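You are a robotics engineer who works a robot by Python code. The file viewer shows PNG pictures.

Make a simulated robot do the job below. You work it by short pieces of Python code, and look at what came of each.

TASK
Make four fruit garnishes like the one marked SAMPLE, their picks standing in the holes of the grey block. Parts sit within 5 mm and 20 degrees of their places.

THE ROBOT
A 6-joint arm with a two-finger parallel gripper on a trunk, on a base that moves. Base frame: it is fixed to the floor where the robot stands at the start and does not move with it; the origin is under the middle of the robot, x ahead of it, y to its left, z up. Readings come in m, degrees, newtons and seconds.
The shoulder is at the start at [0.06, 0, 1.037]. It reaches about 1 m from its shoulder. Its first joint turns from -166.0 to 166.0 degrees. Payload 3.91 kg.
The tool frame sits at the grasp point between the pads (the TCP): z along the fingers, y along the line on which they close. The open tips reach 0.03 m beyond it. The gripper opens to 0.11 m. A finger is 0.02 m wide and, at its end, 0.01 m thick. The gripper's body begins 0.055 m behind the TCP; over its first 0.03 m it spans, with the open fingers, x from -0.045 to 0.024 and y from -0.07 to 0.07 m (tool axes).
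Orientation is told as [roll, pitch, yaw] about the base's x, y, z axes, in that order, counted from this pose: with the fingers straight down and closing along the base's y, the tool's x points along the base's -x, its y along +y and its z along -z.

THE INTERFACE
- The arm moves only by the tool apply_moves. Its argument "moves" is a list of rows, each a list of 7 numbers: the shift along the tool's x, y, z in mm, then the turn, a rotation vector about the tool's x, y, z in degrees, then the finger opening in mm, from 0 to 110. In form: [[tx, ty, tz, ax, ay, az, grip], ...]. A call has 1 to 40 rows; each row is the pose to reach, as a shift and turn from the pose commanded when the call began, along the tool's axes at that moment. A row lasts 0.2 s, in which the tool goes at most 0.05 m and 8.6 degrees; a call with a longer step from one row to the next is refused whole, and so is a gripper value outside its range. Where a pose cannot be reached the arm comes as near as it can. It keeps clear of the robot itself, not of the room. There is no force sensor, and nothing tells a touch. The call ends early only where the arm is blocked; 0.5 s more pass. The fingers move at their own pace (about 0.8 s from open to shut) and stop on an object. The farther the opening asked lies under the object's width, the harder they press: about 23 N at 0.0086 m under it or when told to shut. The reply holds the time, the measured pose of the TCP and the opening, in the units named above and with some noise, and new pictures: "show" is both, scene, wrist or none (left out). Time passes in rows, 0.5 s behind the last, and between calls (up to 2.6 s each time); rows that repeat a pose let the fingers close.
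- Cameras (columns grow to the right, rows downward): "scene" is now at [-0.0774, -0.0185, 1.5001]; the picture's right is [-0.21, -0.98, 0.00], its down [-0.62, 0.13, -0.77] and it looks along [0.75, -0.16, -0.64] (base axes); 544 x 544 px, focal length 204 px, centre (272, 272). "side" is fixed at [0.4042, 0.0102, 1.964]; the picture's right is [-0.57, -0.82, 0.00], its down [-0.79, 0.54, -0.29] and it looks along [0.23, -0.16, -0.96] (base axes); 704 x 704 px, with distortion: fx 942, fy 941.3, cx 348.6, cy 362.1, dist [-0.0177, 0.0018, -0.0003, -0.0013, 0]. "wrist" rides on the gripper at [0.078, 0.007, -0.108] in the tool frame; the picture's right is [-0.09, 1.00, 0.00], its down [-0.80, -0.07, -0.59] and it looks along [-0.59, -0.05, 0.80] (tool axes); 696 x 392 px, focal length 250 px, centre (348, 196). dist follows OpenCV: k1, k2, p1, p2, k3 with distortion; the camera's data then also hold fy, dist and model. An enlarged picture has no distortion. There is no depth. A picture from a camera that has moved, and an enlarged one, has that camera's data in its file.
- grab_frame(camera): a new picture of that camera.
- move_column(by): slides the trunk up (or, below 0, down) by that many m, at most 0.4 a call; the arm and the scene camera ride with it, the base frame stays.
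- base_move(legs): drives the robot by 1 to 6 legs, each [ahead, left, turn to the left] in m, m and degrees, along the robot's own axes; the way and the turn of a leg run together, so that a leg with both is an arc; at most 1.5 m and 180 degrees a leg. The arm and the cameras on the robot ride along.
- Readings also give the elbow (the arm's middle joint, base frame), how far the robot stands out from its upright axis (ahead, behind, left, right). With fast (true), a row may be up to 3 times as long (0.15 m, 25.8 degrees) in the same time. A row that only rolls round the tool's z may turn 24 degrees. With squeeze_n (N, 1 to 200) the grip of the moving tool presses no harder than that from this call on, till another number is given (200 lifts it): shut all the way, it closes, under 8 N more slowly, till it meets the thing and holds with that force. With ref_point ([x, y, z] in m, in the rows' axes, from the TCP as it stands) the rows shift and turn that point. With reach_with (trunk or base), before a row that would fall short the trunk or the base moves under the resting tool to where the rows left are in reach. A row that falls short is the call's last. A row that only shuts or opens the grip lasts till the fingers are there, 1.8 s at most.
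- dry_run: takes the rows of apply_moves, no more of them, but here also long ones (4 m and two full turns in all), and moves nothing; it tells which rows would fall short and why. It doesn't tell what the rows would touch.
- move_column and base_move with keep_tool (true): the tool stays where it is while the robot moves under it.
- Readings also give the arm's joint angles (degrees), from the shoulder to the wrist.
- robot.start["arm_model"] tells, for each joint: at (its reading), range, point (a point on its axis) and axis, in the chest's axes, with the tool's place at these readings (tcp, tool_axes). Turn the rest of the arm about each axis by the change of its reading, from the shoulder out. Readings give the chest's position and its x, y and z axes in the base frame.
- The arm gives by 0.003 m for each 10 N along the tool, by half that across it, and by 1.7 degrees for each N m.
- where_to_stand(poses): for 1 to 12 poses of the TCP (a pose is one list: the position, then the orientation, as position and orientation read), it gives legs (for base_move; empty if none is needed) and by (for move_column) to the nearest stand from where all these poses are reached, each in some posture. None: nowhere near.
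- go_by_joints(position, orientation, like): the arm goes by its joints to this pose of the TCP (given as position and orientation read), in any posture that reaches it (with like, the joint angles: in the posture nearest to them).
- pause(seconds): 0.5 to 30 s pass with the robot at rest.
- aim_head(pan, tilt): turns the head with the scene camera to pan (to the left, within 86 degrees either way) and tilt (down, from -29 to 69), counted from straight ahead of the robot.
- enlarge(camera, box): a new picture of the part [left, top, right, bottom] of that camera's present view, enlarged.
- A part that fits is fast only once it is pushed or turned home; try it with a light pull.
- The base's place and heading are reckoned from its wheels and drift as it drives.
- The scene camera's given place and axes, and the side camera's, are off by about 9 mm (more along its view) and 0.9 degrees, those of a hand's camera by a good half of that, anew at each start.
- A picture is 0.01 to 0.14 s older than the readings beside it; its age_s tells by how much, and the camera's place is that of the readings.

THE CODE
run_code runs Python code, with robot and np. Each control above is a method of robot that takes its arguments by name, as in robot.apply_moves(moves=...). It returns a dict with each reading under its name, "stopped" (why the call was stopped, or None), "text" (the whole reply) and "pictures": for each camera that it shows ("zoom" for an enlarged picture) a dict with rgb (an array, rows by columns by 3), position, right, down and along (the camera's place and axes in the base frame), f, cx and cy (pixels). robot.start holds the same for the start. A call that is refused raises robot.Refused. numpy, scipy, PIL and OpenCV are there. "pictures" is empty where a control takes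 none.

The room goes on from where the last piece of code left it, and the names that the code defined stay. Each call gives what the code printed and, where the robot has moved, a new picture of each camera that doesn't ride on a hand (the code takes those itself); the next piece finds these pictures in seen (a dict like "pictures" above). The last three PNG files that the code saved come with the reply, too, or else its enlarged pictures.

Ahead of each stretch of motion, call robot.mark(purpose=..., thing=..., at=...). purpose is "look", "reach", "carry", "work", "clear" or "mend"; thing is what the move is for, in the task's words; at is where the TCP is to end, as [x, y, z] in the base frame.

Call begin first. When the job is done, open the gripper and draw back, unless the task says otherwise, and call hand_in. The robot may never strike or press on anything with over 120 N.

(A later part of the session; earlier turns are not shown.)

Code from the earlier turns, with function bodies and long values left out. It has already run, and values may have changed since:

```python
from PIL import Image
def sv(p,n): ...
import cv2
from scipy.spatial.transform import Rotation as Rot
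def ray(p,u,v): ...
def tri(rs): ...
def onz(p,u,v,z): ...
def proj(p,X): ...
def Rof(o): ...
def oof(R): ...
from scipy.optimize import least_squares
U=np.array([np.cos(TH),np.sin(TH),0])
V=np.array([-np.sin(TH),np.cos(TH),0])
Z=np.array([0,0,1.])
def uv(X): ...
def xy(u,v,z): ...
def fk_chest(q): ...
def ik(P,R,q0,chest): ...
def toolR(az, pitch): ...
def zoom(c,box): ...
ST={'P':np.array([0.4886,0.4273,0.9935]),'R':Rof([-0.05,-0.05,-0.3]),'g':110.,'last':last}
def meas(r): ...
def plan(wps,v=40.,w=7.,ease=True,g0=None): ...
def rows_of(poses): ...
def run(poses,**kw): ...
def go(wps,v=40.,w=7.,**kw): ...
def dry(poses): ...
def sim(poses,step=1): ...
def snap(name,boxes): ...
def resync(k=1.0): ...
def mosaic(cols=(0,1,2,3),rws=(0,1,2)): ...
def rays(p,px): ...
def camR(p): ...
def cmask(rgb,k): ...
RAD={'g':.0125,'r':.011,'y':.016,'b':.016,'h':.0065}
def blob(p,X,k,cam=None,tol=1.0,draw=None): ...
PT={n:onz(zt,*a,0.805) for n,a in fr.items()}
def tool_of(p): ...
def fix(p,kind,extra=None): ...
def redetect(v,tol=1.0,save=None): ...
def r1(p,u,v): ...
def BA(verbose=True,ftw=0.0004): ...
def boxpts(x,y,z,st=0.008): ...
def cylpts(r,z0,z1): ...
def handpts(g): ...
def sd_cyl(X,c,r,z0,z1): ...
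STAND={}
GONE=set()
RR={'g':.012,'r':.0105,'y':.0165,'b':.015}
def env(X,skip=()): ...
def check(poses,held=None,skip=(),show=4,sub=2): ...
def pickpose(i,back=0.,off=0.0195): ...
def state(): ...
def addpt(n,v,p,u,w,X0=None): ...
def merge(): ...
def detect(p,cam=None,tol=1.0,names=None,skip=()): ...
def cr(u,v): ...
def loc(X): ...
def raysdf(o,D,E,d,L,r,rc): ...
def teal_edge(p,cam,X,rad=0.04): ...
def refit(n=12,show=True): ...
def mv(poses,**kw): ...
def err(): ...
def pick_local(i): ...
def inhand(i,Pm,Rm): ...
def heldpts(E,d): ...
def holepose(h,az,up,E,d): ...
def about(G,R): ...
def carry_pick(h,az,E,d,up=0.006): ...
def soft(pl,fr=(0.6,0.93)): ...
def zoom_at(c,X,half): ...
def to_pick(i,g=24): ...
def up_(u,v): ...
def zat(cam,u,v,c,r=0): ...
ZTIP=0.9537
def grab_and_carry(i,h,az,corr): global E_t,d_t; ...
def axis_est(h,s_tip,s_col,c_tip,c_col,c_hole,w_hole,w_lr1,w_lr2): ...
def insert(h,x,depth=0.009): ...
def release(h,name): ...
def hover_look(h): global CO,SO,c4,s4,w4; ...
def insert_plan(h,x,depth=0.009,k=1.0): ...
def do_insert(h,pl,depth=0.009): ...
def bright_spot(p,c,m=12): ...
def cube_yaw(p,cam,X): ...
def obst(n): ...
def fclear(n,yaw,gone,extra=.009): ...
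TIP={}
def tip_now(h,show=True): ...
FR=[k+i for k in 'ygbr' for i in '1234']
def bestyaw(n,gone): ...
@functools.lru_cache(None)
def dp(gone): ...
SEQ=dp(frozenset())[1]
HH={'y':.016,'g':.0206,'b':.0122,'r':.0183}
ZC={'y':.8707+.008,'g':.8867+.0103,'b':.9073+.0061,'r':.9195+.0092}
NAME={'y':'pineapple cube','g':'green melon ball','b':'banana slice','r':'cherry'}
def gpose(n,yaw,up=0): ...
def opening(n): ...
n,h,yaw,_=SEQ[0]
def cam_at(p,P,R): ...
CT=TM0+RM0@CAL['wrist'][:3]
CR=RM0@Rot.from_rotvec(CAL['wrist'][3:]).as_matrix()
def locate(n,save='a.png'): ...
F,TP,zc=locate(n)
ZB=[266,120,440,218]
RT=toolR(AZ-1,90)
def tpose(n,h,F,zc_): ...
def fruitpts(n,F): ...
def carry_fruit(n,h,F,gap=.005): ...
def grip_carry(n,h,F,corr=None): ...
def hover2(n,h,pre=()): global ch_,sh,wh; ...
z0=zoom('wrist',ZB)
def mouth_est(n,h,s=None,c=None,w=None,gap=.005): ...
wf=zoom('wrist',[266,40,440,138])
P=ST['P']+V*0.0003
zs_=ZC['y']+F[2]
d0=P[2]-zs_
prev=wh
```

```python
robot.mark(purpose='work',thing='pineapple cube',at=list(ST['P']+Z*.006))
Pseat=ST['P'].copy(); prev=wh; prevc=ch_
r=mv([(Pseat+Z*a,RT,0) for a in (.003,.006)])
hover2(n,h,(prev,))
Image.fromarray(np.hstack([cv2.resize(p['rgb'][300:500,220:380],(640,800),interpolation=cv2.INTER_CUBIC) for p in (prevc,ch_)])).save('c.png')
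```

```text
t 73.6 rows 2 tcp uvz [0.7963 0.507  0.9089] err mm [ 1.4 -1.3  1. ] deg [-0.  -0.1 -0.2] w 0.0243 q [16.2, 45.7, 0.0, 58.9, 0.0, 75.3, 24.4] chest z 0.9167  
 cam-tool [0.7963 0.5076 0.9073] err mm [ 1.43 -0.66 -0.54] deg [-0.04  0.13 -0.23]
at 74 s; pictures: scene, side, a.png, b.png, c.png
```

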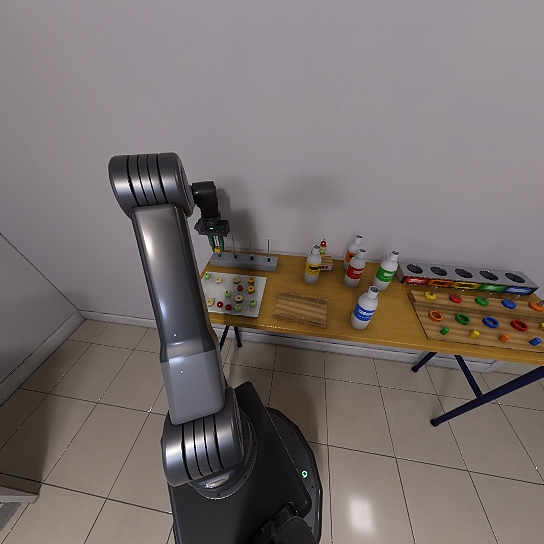

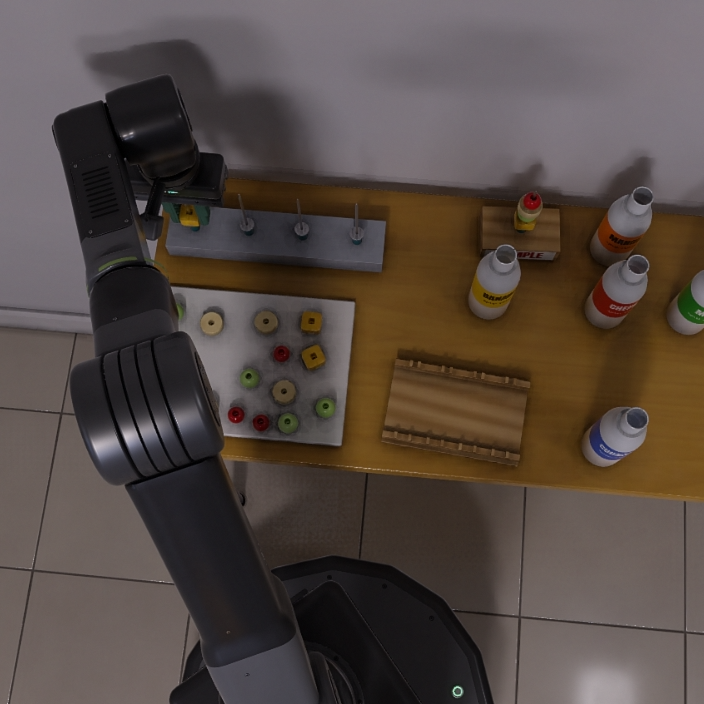

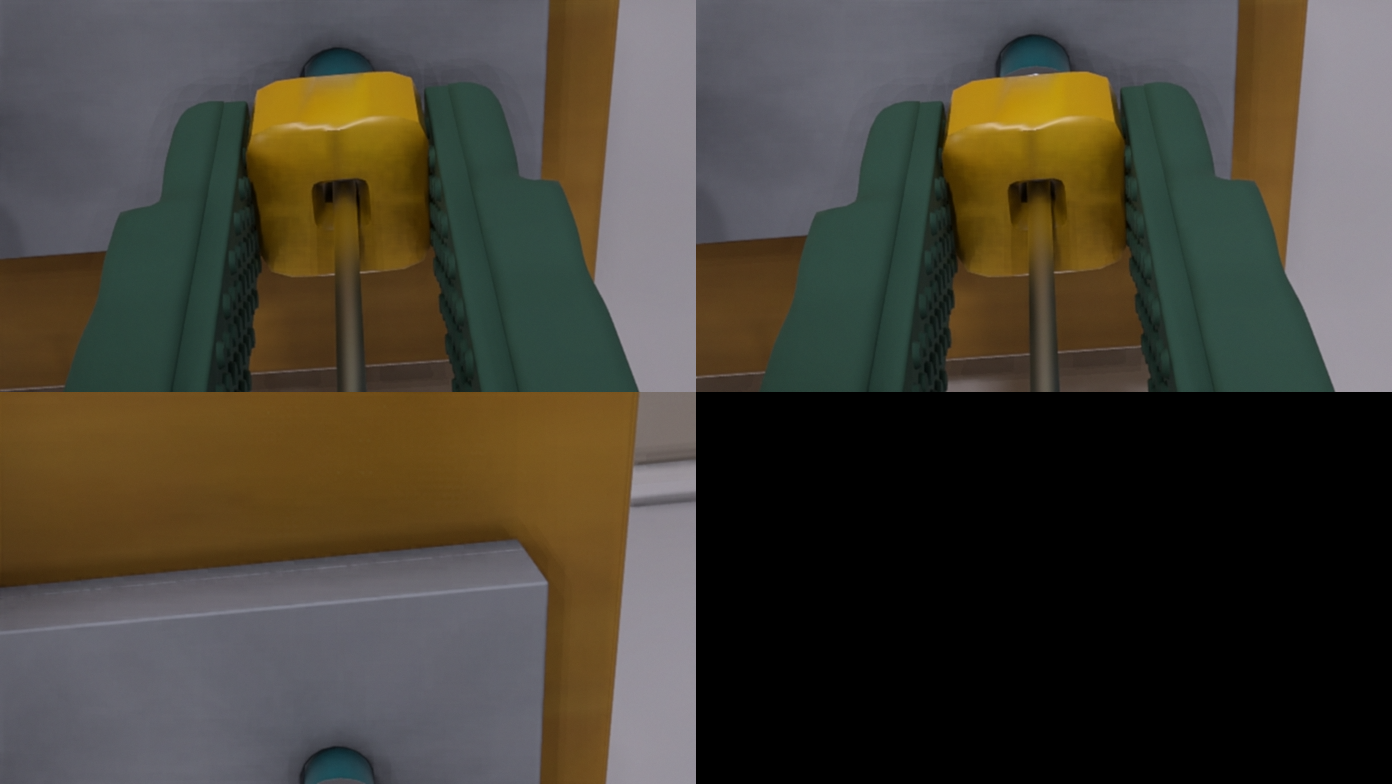

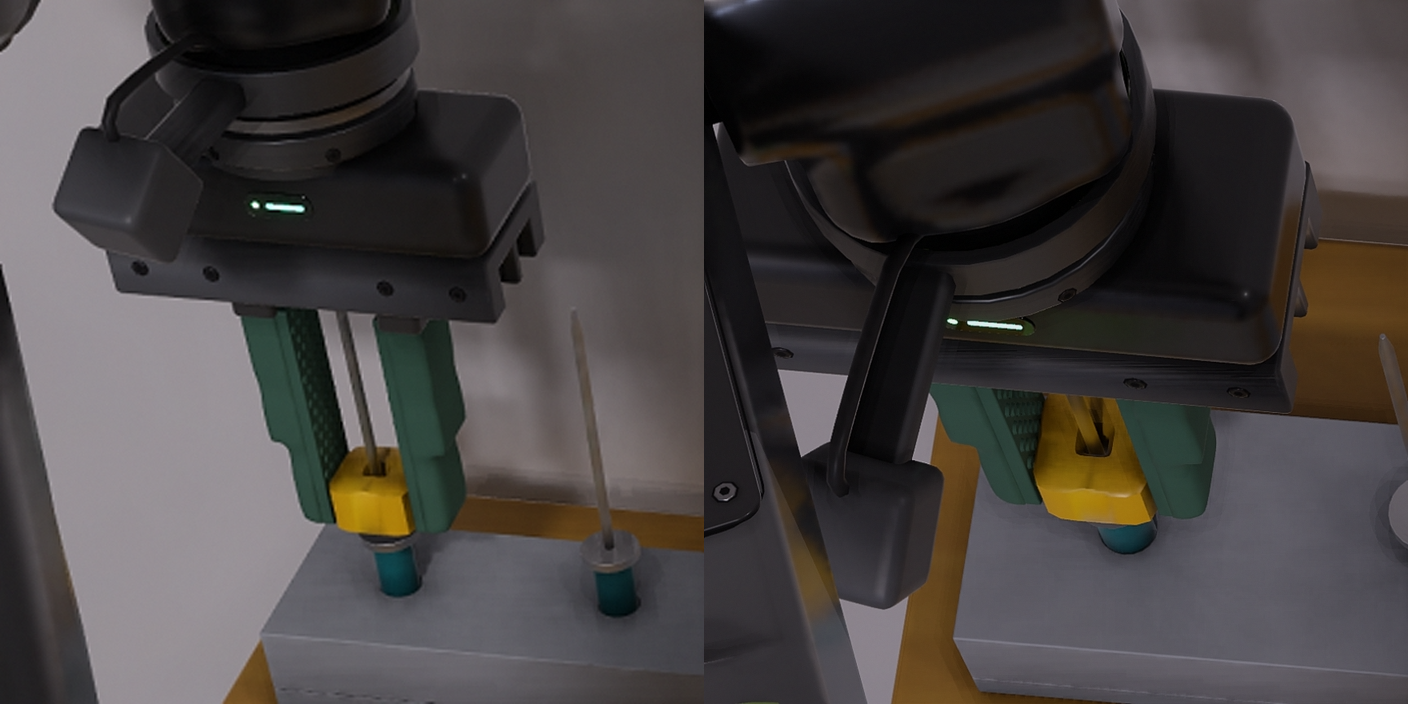

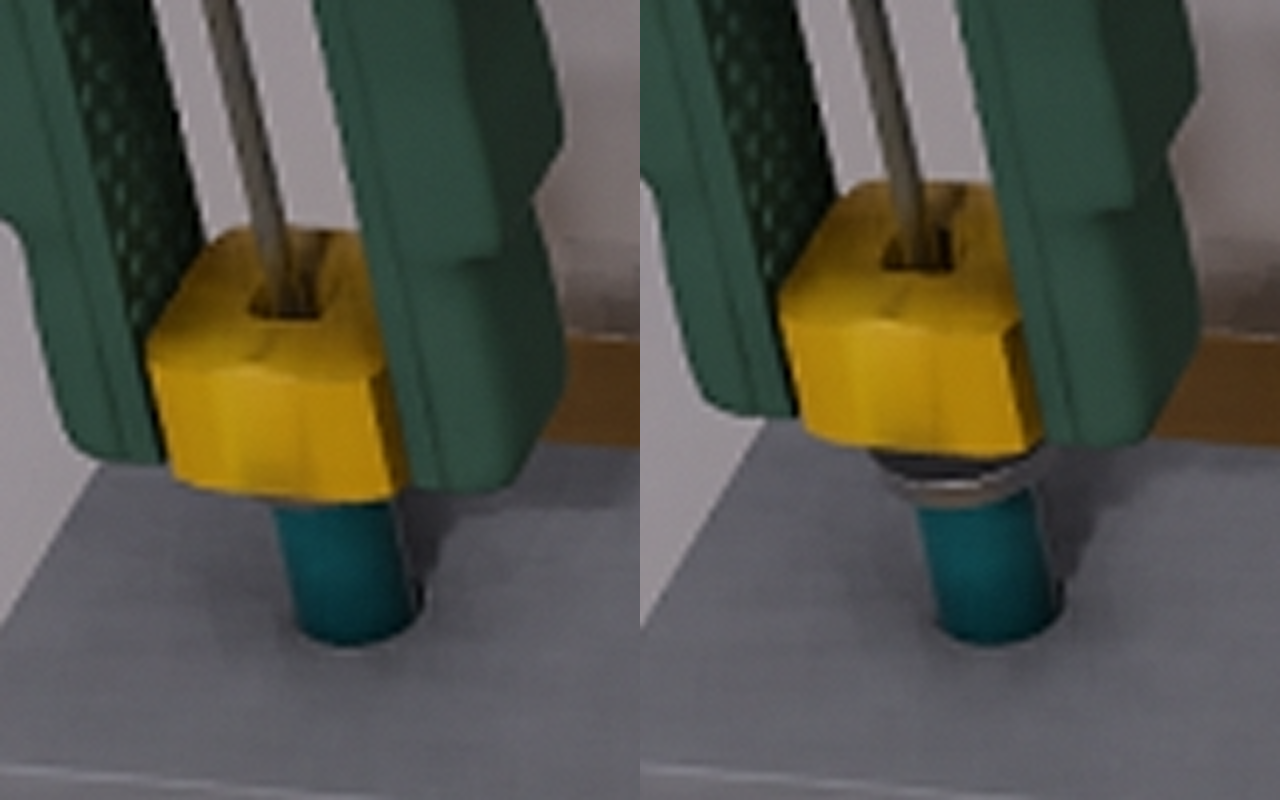

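```python
r=mv([(Pseat+Z*a,RT,0) for a in (.002,-.001,-.003,-.0035)])
c1=zoom_at('scene',np.r_[TIP[h][:2],ZTIP-.02],26); w1=zoom('wrist',ZB)
r=mv([(Pseat+Z*a,RT,0) for a in (0.001,.004)])
hover2(n,h,(prev,w1))
Image.fromarray(np.hstack([cv2.resize(p['rgb'][300:500,240:360],(480,800),interpolation=cv2.INTER_CUBIC) for p in (prevc,c1,ch_)])).save('b.png')
```

```text
t 74.6 rows 4 tcp uvz [0.7959 0.5092 0.9017] err mm [1.  0.9 3.3] deg [-0.1 -0.1 -0.2] w 0.0243 q [16.1, 46.2, 0.0, 59.1, -0.1, 74.7, 24.5] chest z 0.9168  
 cam-tool [0.7963 0.5082 0.9031] err mm [ 1.48 -0.12  4.71] deg [-0.12  0.03 -0.2 ]
t 75.3 rows 2 tcp uvz [0.7949 0.5083 0.905 ] err mm [ 0.1  0.  -0.9] deg [-0.  -0.1 -0.2] w 0.0243 q [16.2, 45.8, 0.0, 59.1, 0.0, 75.1, 24.4] chest z 0.9166  
 cam-tool [0.7957 0.5079 0.9054] err mm [ 0.83 -0.4  -0.48] deg [-0.03  0.09 -0.3 ]
at 75 s; pictures: scene, side, a.png, b.png
```

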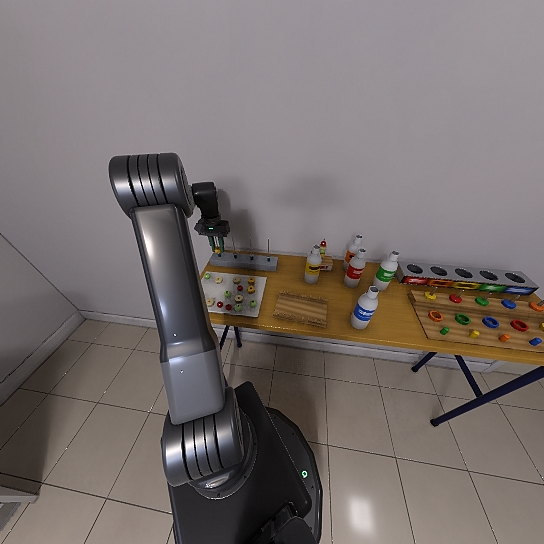

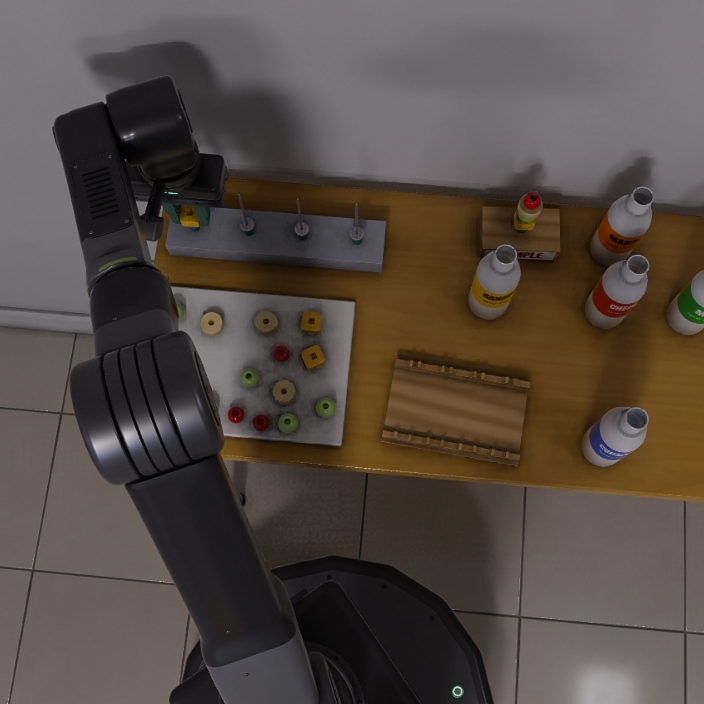

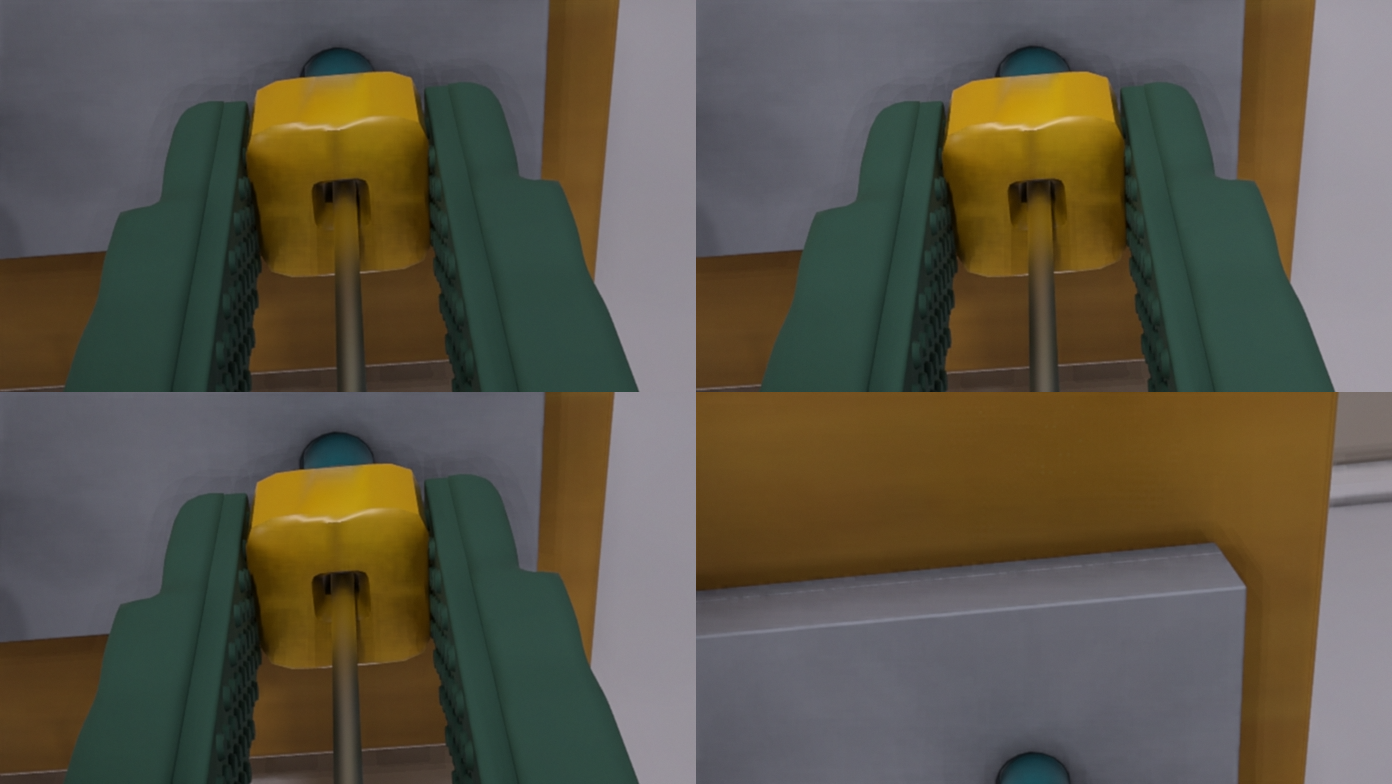

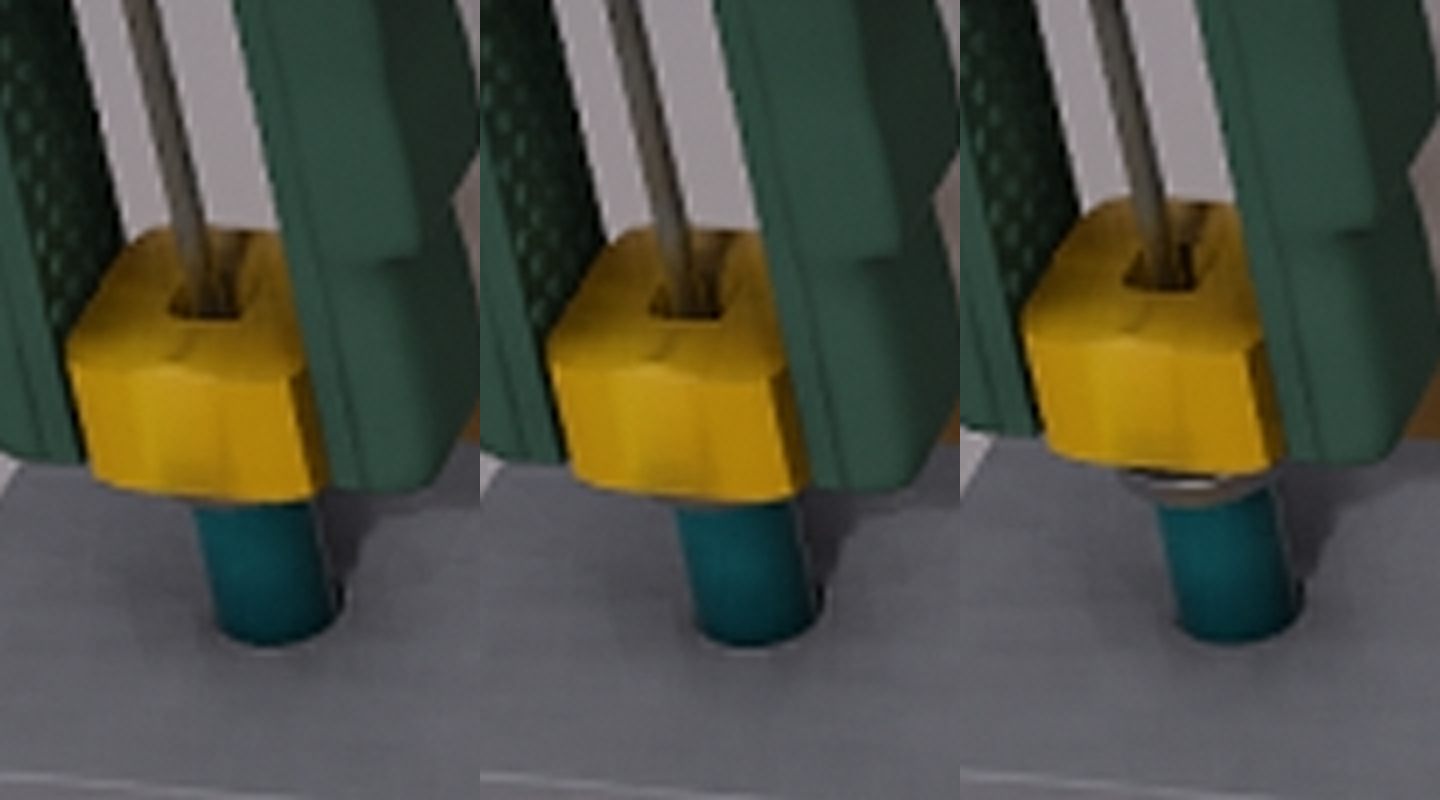

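```python
def locate(n,save='a.png'):
    M=mosaic((0,1,2,3),(0,1)); cam=cam_at(M,ST['P'],ST['R']); dr=M['rgb'].copy(); ob={}
    zc=zoom('wrist',ZB); dz=zc['rgb'].copy()
    b=blob(zc,PT[n],n[0],cam_at(zc,ST['P'],ST['R']),0.5,dz)
    fp=np.array([proj(cam,ST['P']+ST['R']@x) for x in handpts(ST['g'])]); fm=np.zeros(dr.shape[:2],np.uint8); k=len(fp)//2
    for part in(fp[:k],fp[k:]): cv2.fillConvexPoly(fm,cv2.convexHull(part.astype(np.int32)),1)
    fm[784:]=1; dt=cv2.distanceTransform(1-fm,cv2.DIST_L2,5)
    for m in FR:
        if m in GONE or m==n: continue
        dd=(PT[m]-cam['position'])@cam['along']
        if dd<=0: continue
        c=proj(cam,PT[m])
        if not(0<c[0]<2784 and 0<c[1]<784) or dt[int(c[1]),int(c[0])]<RAD[m[0]]*1000/dd*1.15: continue
        o=blob(M,PT[m],m[0],cam,0.4,dr)
        if o: ob[m]=o[0]
    if b: ob[n]=b[0]
    def f(x):
        P=ST['P']+ST['R']@x[:3]/1000; R=ST['R']@Rot.from_rotvec(np.radians(x[3:])).as_matrix(); o=P+R@CT; Rc=R@CR
        return np.concatenate([np.cross((PT[m]-o)@Rc,d)/(.0002 if m==n else .0003) for m,d in ob.items()]+[x/[.6,.6,.6,.2,.2,.2]])
    s=least_squares(f,np.zeros(6),loss='soft_l1',f_scale=1.5); x=s.x
    P=ST['P']+ST['R']@x[:3]/1000; R=ST['R']@Rot.from_rotvec(np.radians(x[3:])).as_matrix(); F=R.T@(PT[n]-P)
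    print('seen',list(ob),'pose err tool',x.round(2),'| fruit in tool mm',(F*1000).round(2))
    if b:
        d=CR@b[0]; Fd=CT+d*(F[2]-CT[2])/d[2]; print(' direct',(Fd*1000).round(2),'size',round(b[1]*np.linalg.norm(F-CT)*2000,1))
        if np.linalg.norm(Fd-F)<0.001: F=(F+Fd)/2
        else: print(' DIRECT DIFFERS')
    Image.fromarray(np.vstack([cv2.resize(dr[:784],(1392,392),interpolation=cv2.INTER_AREA),np.hstack([dz,zc['rgb']])])).save(save)
    return F,(P,R),zc
def next_plan(n,yaw,gprev):
    Pg,Rg=gpose(n,yaw); P0=ST['P']; g=opening(n); u0,ug=uv(P0),uv(Pg)
    w1=xy(u0[0]-.036,u0[1],max(u0[2]+.004,0.914))
    top=Pg+Z*.034; ut=uv(top); dv=(uv(w1)-ut)[:2]; L=np.linalg.norm(dv)
    w2=xy(*(ut[:2]+dv/L*min(.02,L*.3)),ut[2]+.012)
    mid=ST['R']@Rot.from_rotvec(0.9*Rot.from_matrix(ST['R'].T@Rg).as_rotvec()).as_matrix()
    return soft(plan([(w1,ST['R'],gprev,26),(w2,mid,g),(Pg+Z*.026,Rg,g,22),(Pg,Rg,g,16)],v=42,w=7.5),(0.8,))
def let_go(n,h):
    robot.mark(purpose='clear',thing=NAME[n[0]],at=list(ST['P']-U*.036))
    r=mv([(ST['P'],ST['R'],opening(n))]); STAND[h]=(STAND[h][0],ZC[n[0]]+HH[n[0]]/2)
def fetch(k):
    global n,h,yaw,F,TP,z0
    gp=ST['g']; n,h,yaw,_=SEQ[k]; pl=next_plan(n,yaw,gp); print(SEQ[k],len(pl)); check(pl,skip=(n,),show=6)
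    robot.mark(purpose='reach',thing=NAME[n[0]],at=list(pl[-1][0]))
    return pl
robot.mark(purpose='carry',thing='pineapple cube',at=list(Pseat))
r=mv([(Pseat+Z*.001,RT,0)])
let_go(n,h)
pl=fetch(1); sim(pl)
```

```text
t 75.8 rows 1 tcp uvz [0.7945 0.508  0.9023] err mm [-0.3 -0.3 -0.6] deg [ 0.   0.  -0.2] w 0.0243 q [16.2, 46.0, 0.0, 59.2, 0.0, 74.7, 24.4] chest z 0.9167  
 cam-tool [0.797  0.5079 0.9026] err mm [ 2.1  -0.39 -0.24] deg [ 0.04  0.12 -0.24]
t 76.6 rows 1 tcp uvz [0.7947 0.5078 0.9026] err mm [-0.2 -0.5 -0.3] deg [ 0.   0.  -0.2] w 0.0341 q [16.2, 46.0, 0.0, 59.2, 0.0, 74.8, 24.4] chest z 0.9167  
 cam-tool [0.797  0.5078 0.903 ] err mm [ 2.14 -0.54  0.1 ] deg [ 0.04  0.17 -0.24]
('g1', 'h1', -15.0, 7.4) 9
clear: [(('fing', 'pickh1'), -1.2, 0), (('body', 'pickh1'), 7.0, 0), (('body', 'pickh2'), 7.0, 0), (('fing', 'b1'), 8.4, 6), (('fing', 'table'), 8.5, 8), (('fing', 'block'), 27.0, 0)]
q end [10. 37.  0. 83. -0. 60. 45.] max step [2.1 3.3 0.  5.9 0.  2.7 8.6] min|j6| 60.0
0 [0.7845 0.5083 0.9085] [16. 44.  0. 61. -0. 74. 25.] 0.0
1 [0.7621 0.5083 0.9139] [15. 41.  0. 66. -0. 73. 26.] 0.0
2 [0.7315 0.5121 0.9124] [13. 38.  0. 72. -0. 70. 33.] 0.0
3 [0.7018 0.5189 0.9079] [11. 35.  0. 77. -0. 68. 41.] 0.0
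4 [0.6846 0.5221 0.8962] [10. 35.  0. 81. -0. 65. 44.] 0.0
5 [0.6806 0.5228 0.8816] [10. 35.  0. 82. -0. 63. 45.] 0.0
6 [0.6806 0.5228 0.8677] [10. 36.  0. 83. -0. 61. 45.] 0.0
7 [0.6806 0.5228 0.8627] [10. 37.  0. 83. -0. 60. 45.] 0.0
8 [0.6806 0.5228 0.8615] [10. 37.  0. 83. -0. 60. 45.] 0.0
at 77 s; pictures: scene, side
```

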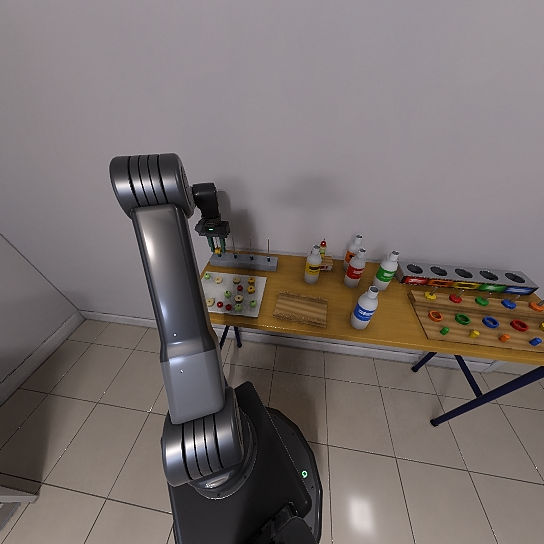

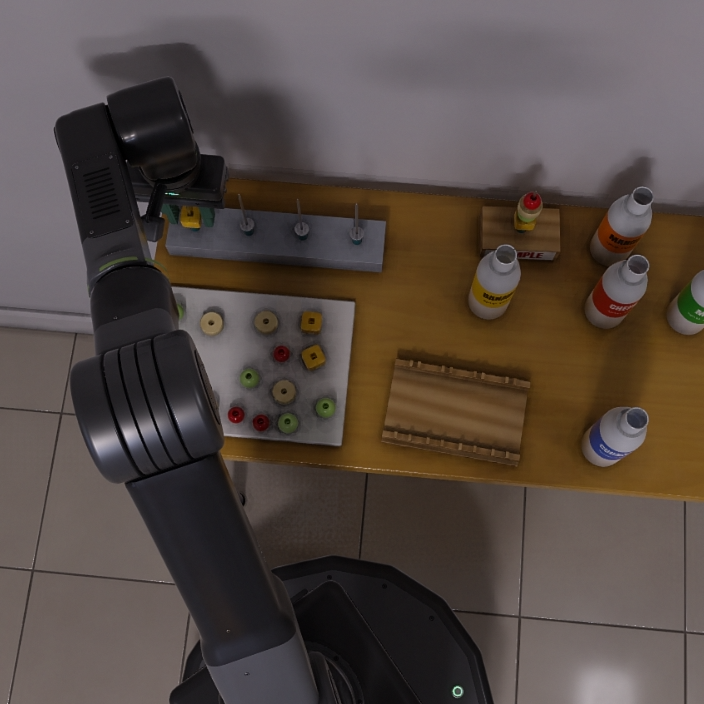

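```python
_env=env
def env(X,skip=()):
    out=_env(X,tuple(skip)+tuple(STAND))
    for h_,(c,ztop) in STAND.items():
        if h_ in skip: continue
        ds=[sd_cyl(X,c,.002,0,c[2]).min(),sd_cyl(X,c,.009,0,.8707).min()]
        for k in 'ygbr':
            if ZC[k]<ztop:
                if k=='y':
                    q=np.abs(np.c_[(X-c)@U,(X-c)@V,X[:,2]-ZC[k]])-[.013,.013,.008]; ds.append((np.linalg.norm(np.maximum(q,0),axis=1)+np.minimum(q.max(1),0)).min())
                else: ds.append(sd_cyl(X,c,RR[k],ZC[k]-HH[k]/2,ZC[k]+HH[k]/2).min())
        out['pick'+h_]=min(ds)
    return out
check(pl,skip=(n,))
r=mv(pl); F,TP,z0=locate(n)
```

```text
clear: [(('fing', 'pickh1'), 3.6, 0), (('body', 'pickh1'), 7.1, 0), (('body', 'pickh2'), 7.1, 0), (('fing', 'b1'), 8.4, 6)]
q end [10. 37.  0. 83. -0. 60. 45.] max step [2.1 3.3 0.  5.9 0.  2.7 8.6] min|j6| 60.0
t 78.7 rows 9 tcp uvz [0.6819 0.5235 0.8596] err mm [ 1.2  0.7 -1.9] deg [-0.05 -0.19  0.1 ] w 0.0332 q [9.5, 37.1, 0.0, 83.1, -0.2, 59.7, 44.9] chest z 0.9167  
 cam-tool [0.681  0.5227 0.8609] err mm [ 0.38 -0.07 -0.55] deg [-0.06 -0.07  0.07]
seen ['g2', 'r2', 'g1'] pose err tool [-0.57  0.54  0.8  -0.18 -0.08 -0.1 ] | fruit in tool mm [ 0.61 -0.61 23.7 ]
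 direct [ 0.59 -0.58 23.7 ] size 24.4
at 79 s; pictures: scene, side, a.png
```

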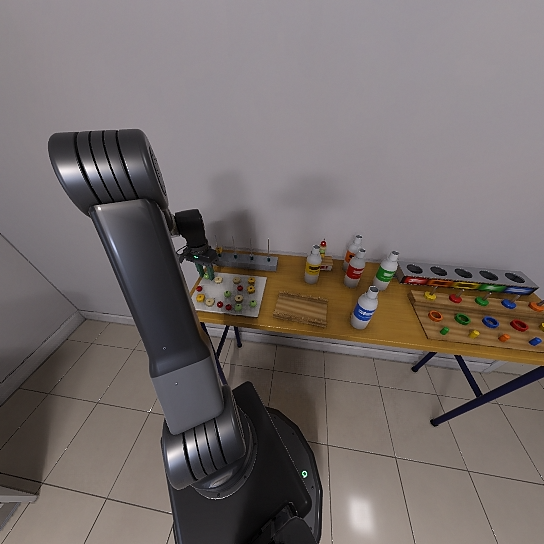

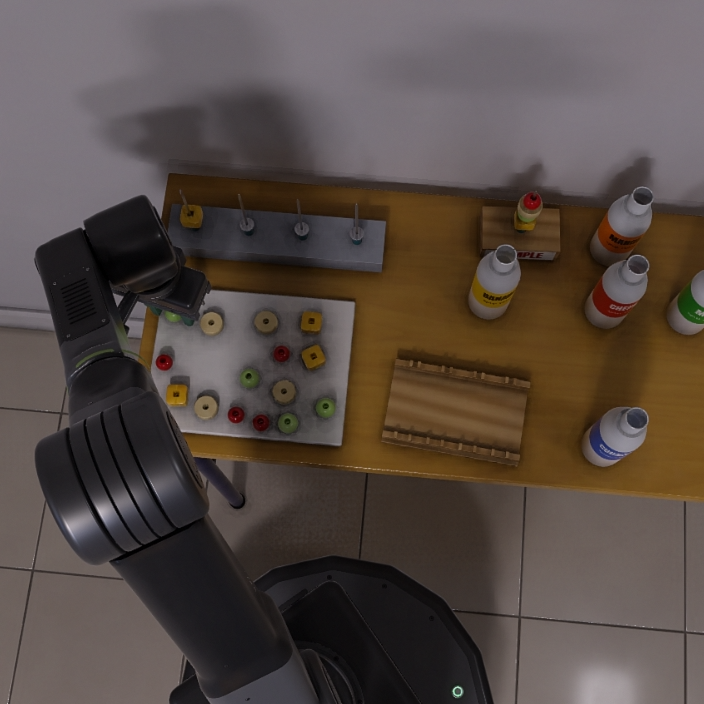

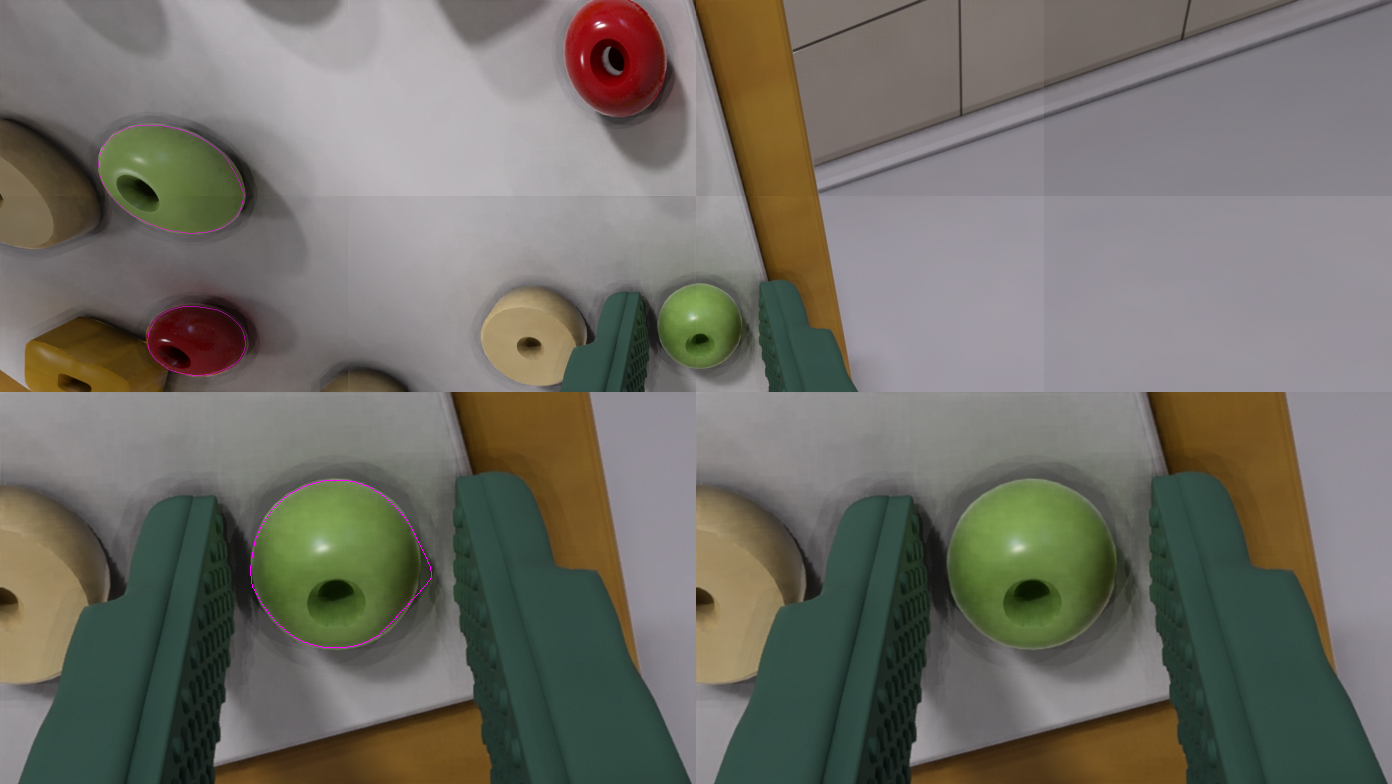

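```python
X,z=tip_now(h); sv(z,'c.png')
print(cube_yaw(z,fix(z,'side'),np.r_[TIP[h][:2],ZC['y']]))
zg=grip_carry(n,h,F*[1,1,1]+[0,0,0],corr=ST['R']@np.array([0,-.0006,0])); hover2(n,h,(z0,zg))
```

```text
h1 tip rel hole [-0.03  0.38] px [347.9 350.8]
(np.float64(4.442626099420021), np.float64(4.0), array([44.0142, 52.7223]))
t 79.9 rows 2 tcp uvz [0.6808 0.5218 0.8606] err mm [ 0.3 -0.4 -0.9] deg [-0.17  0.15  0.1 ] w 0.0233 q [9.5, 37.0, 0.0, 83.0, -0.2, 60.0, 44.8] chest z 0.9167  
 cam-tool [0.6811 0.5225 0.8618] err mm [0.66 0.34 0.3 ] deg [-0.24  0.04 -0.06]
clear: [(('held', 'pickh1'), 6.6, 6), (('fing', 'pickh1'), 9.0, 9), (('held', 'table'), 9.6, 0), (('fing', 'table'), 13.6, 0), (('held', 'b1'), 22.4, 0)]
q end [16. 42.  0. 51. -0. 87. 24.] max step [1.5 3.1 0.  7.3 0.2 7.  5.1] min|j6| 60.0
t 82.2 rows 10 tcp uvz [0.7962 0.5077 0.9917] err mm [ 0.4 -0.3 -1. ] deg [ 0.   0.  -0.3] w 0.0233 q [16.2, 42.2, 0.0, 51.0, 0.0, 86.6, 24.4] chest z 0.9167  
 cam-tool [0.7954 0.5087 0.9929] err mm [-0.38  0.68  0.18] deg [ 0.1  -0.   -0.21]
at 82 s; pictures: scene, side, c.png, a.png, b.png
```

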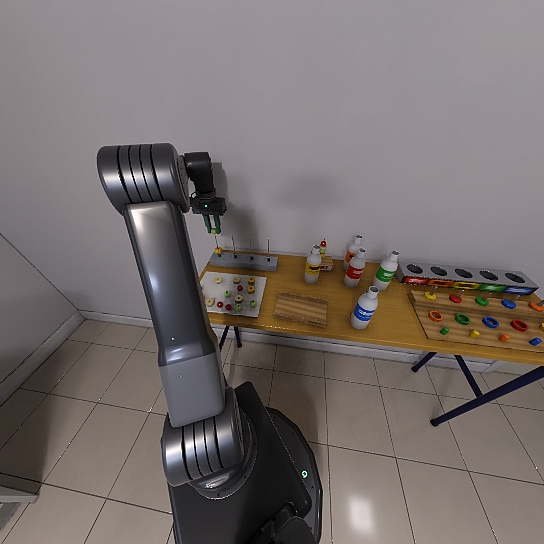

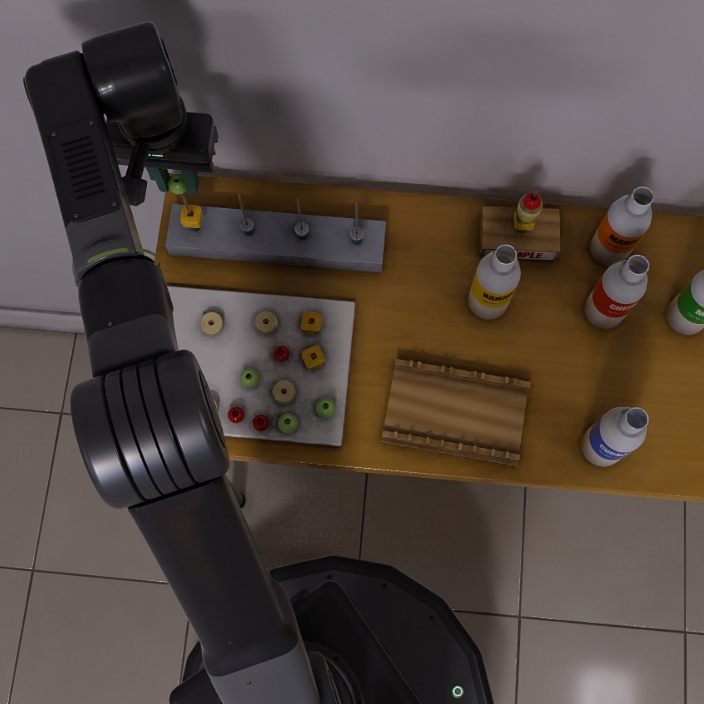

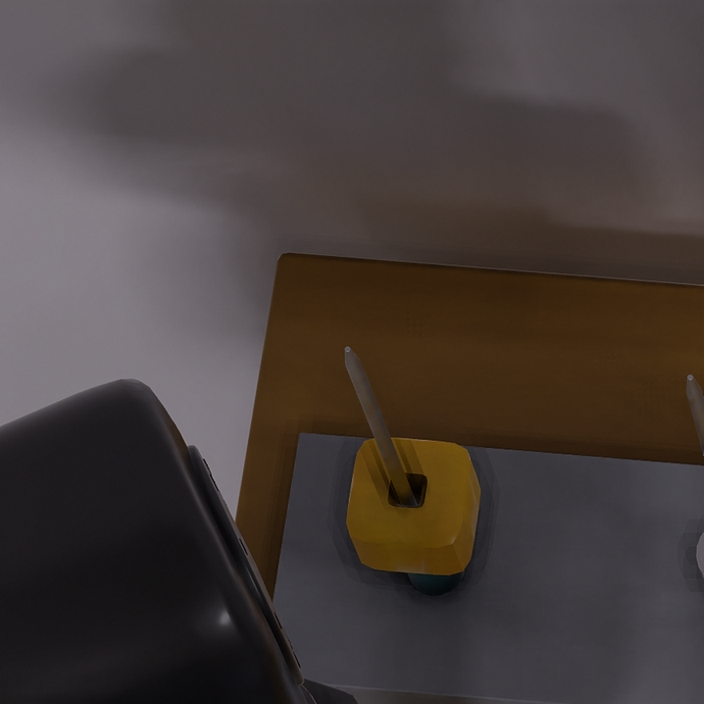

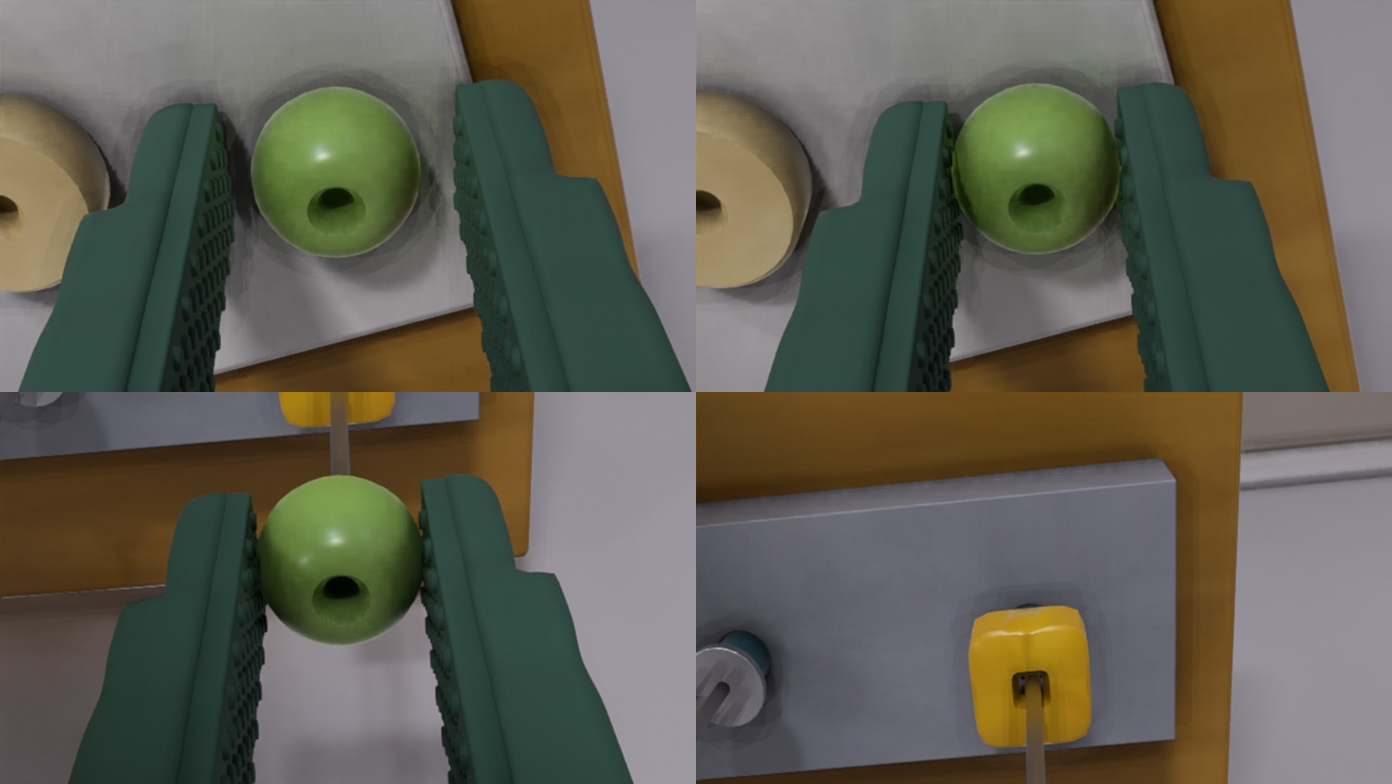

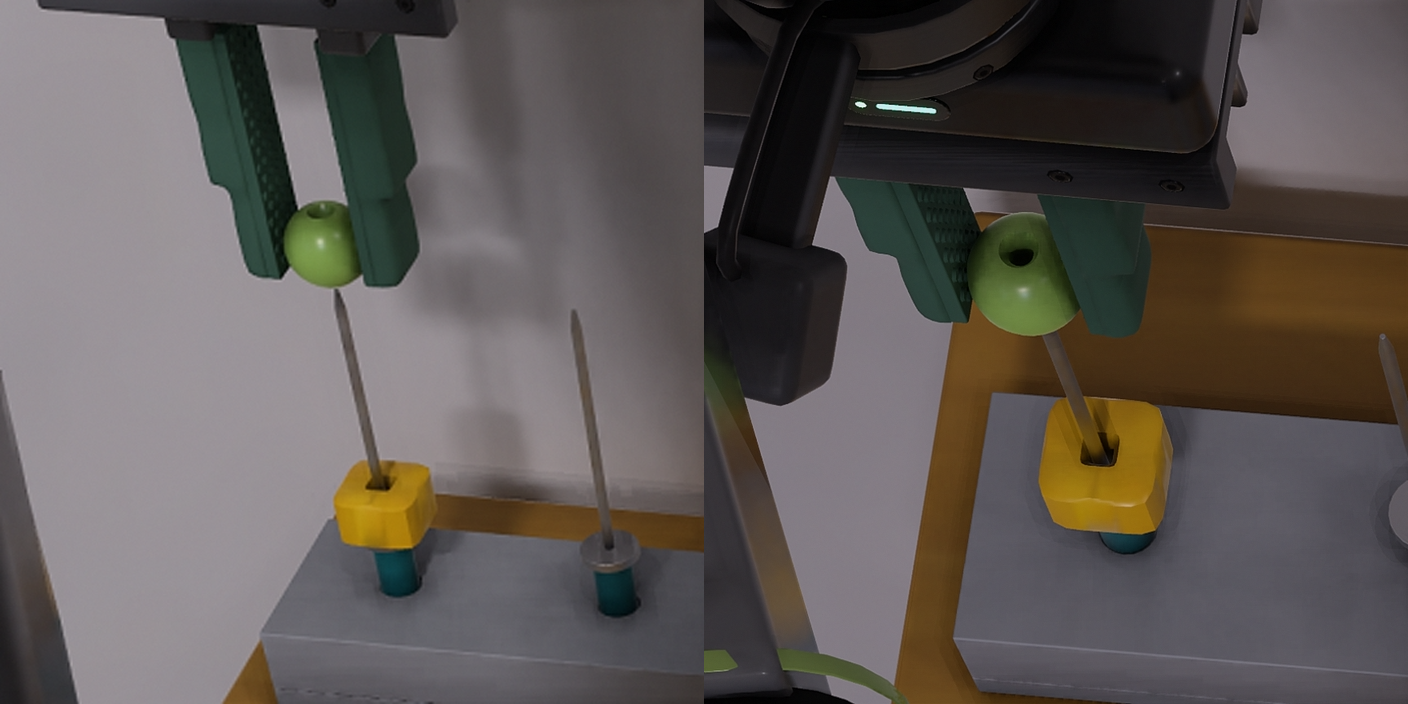

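```python
mouth_est(n,h,(315.5,252),(320,210),(342,207.5))
def thread(n,h,F,corr=(0,0),dz=0.0):
    P=ST['P']+xy(corr[0],corr[1],0)/1000; d0=P[2]-(ZC[n[0]]+F[2]+dz); a=[.002,.007,.014]; 
    rest=d0-.004-.014; m=max(1,int(np.ceil(rest/.014))); a+=list(.014+rest*np.arange(1,m+1)/m)+[d0-.0008,d0]
    r=mv([(P-Z*x,RT,0) for x in a]); prev=wh; hover2(n,h,(prev,))
    X=np.r_[TIP[h][:2],ZC[n[0]]+HH[n[0]]/2]
    print('seated mouth: side',proj(fix(sh,'side'),X)+[704,0],'scene',proj(fix(ch_,'scene'),X)*704/544)
```

```text
side [-0.6261 -0.5702]
scene [1.516  0.4818]
wrist [-0.4516  0.0551]
at 82 s; pictures: none, as the robot has not moved
```

```python
thread(n,h,F,(0.4,0.35))
```

```text
t 84.2 rows 9 tcp uvz [0.7958 0.5077 0.921 ] err mm [-0.3 -0.7  0.3] deg [ 0.   0.  -0.3] w 0.0233 q [16.1, 45.1, 0.0, 57.7, 0.0, 76.9, 24.4] chest z 0.9167  
 cam-tool [0.7961 0.5091 0.9207] err mm [-0.04  0.74 -0.02] deg [ 0.06 -0.06 -0.22]
seated mouth: side [1080.5995  409.3524] scene [366.7622 427.2741]
at 84 s; pictures: scene, side, a.png, b.png
```

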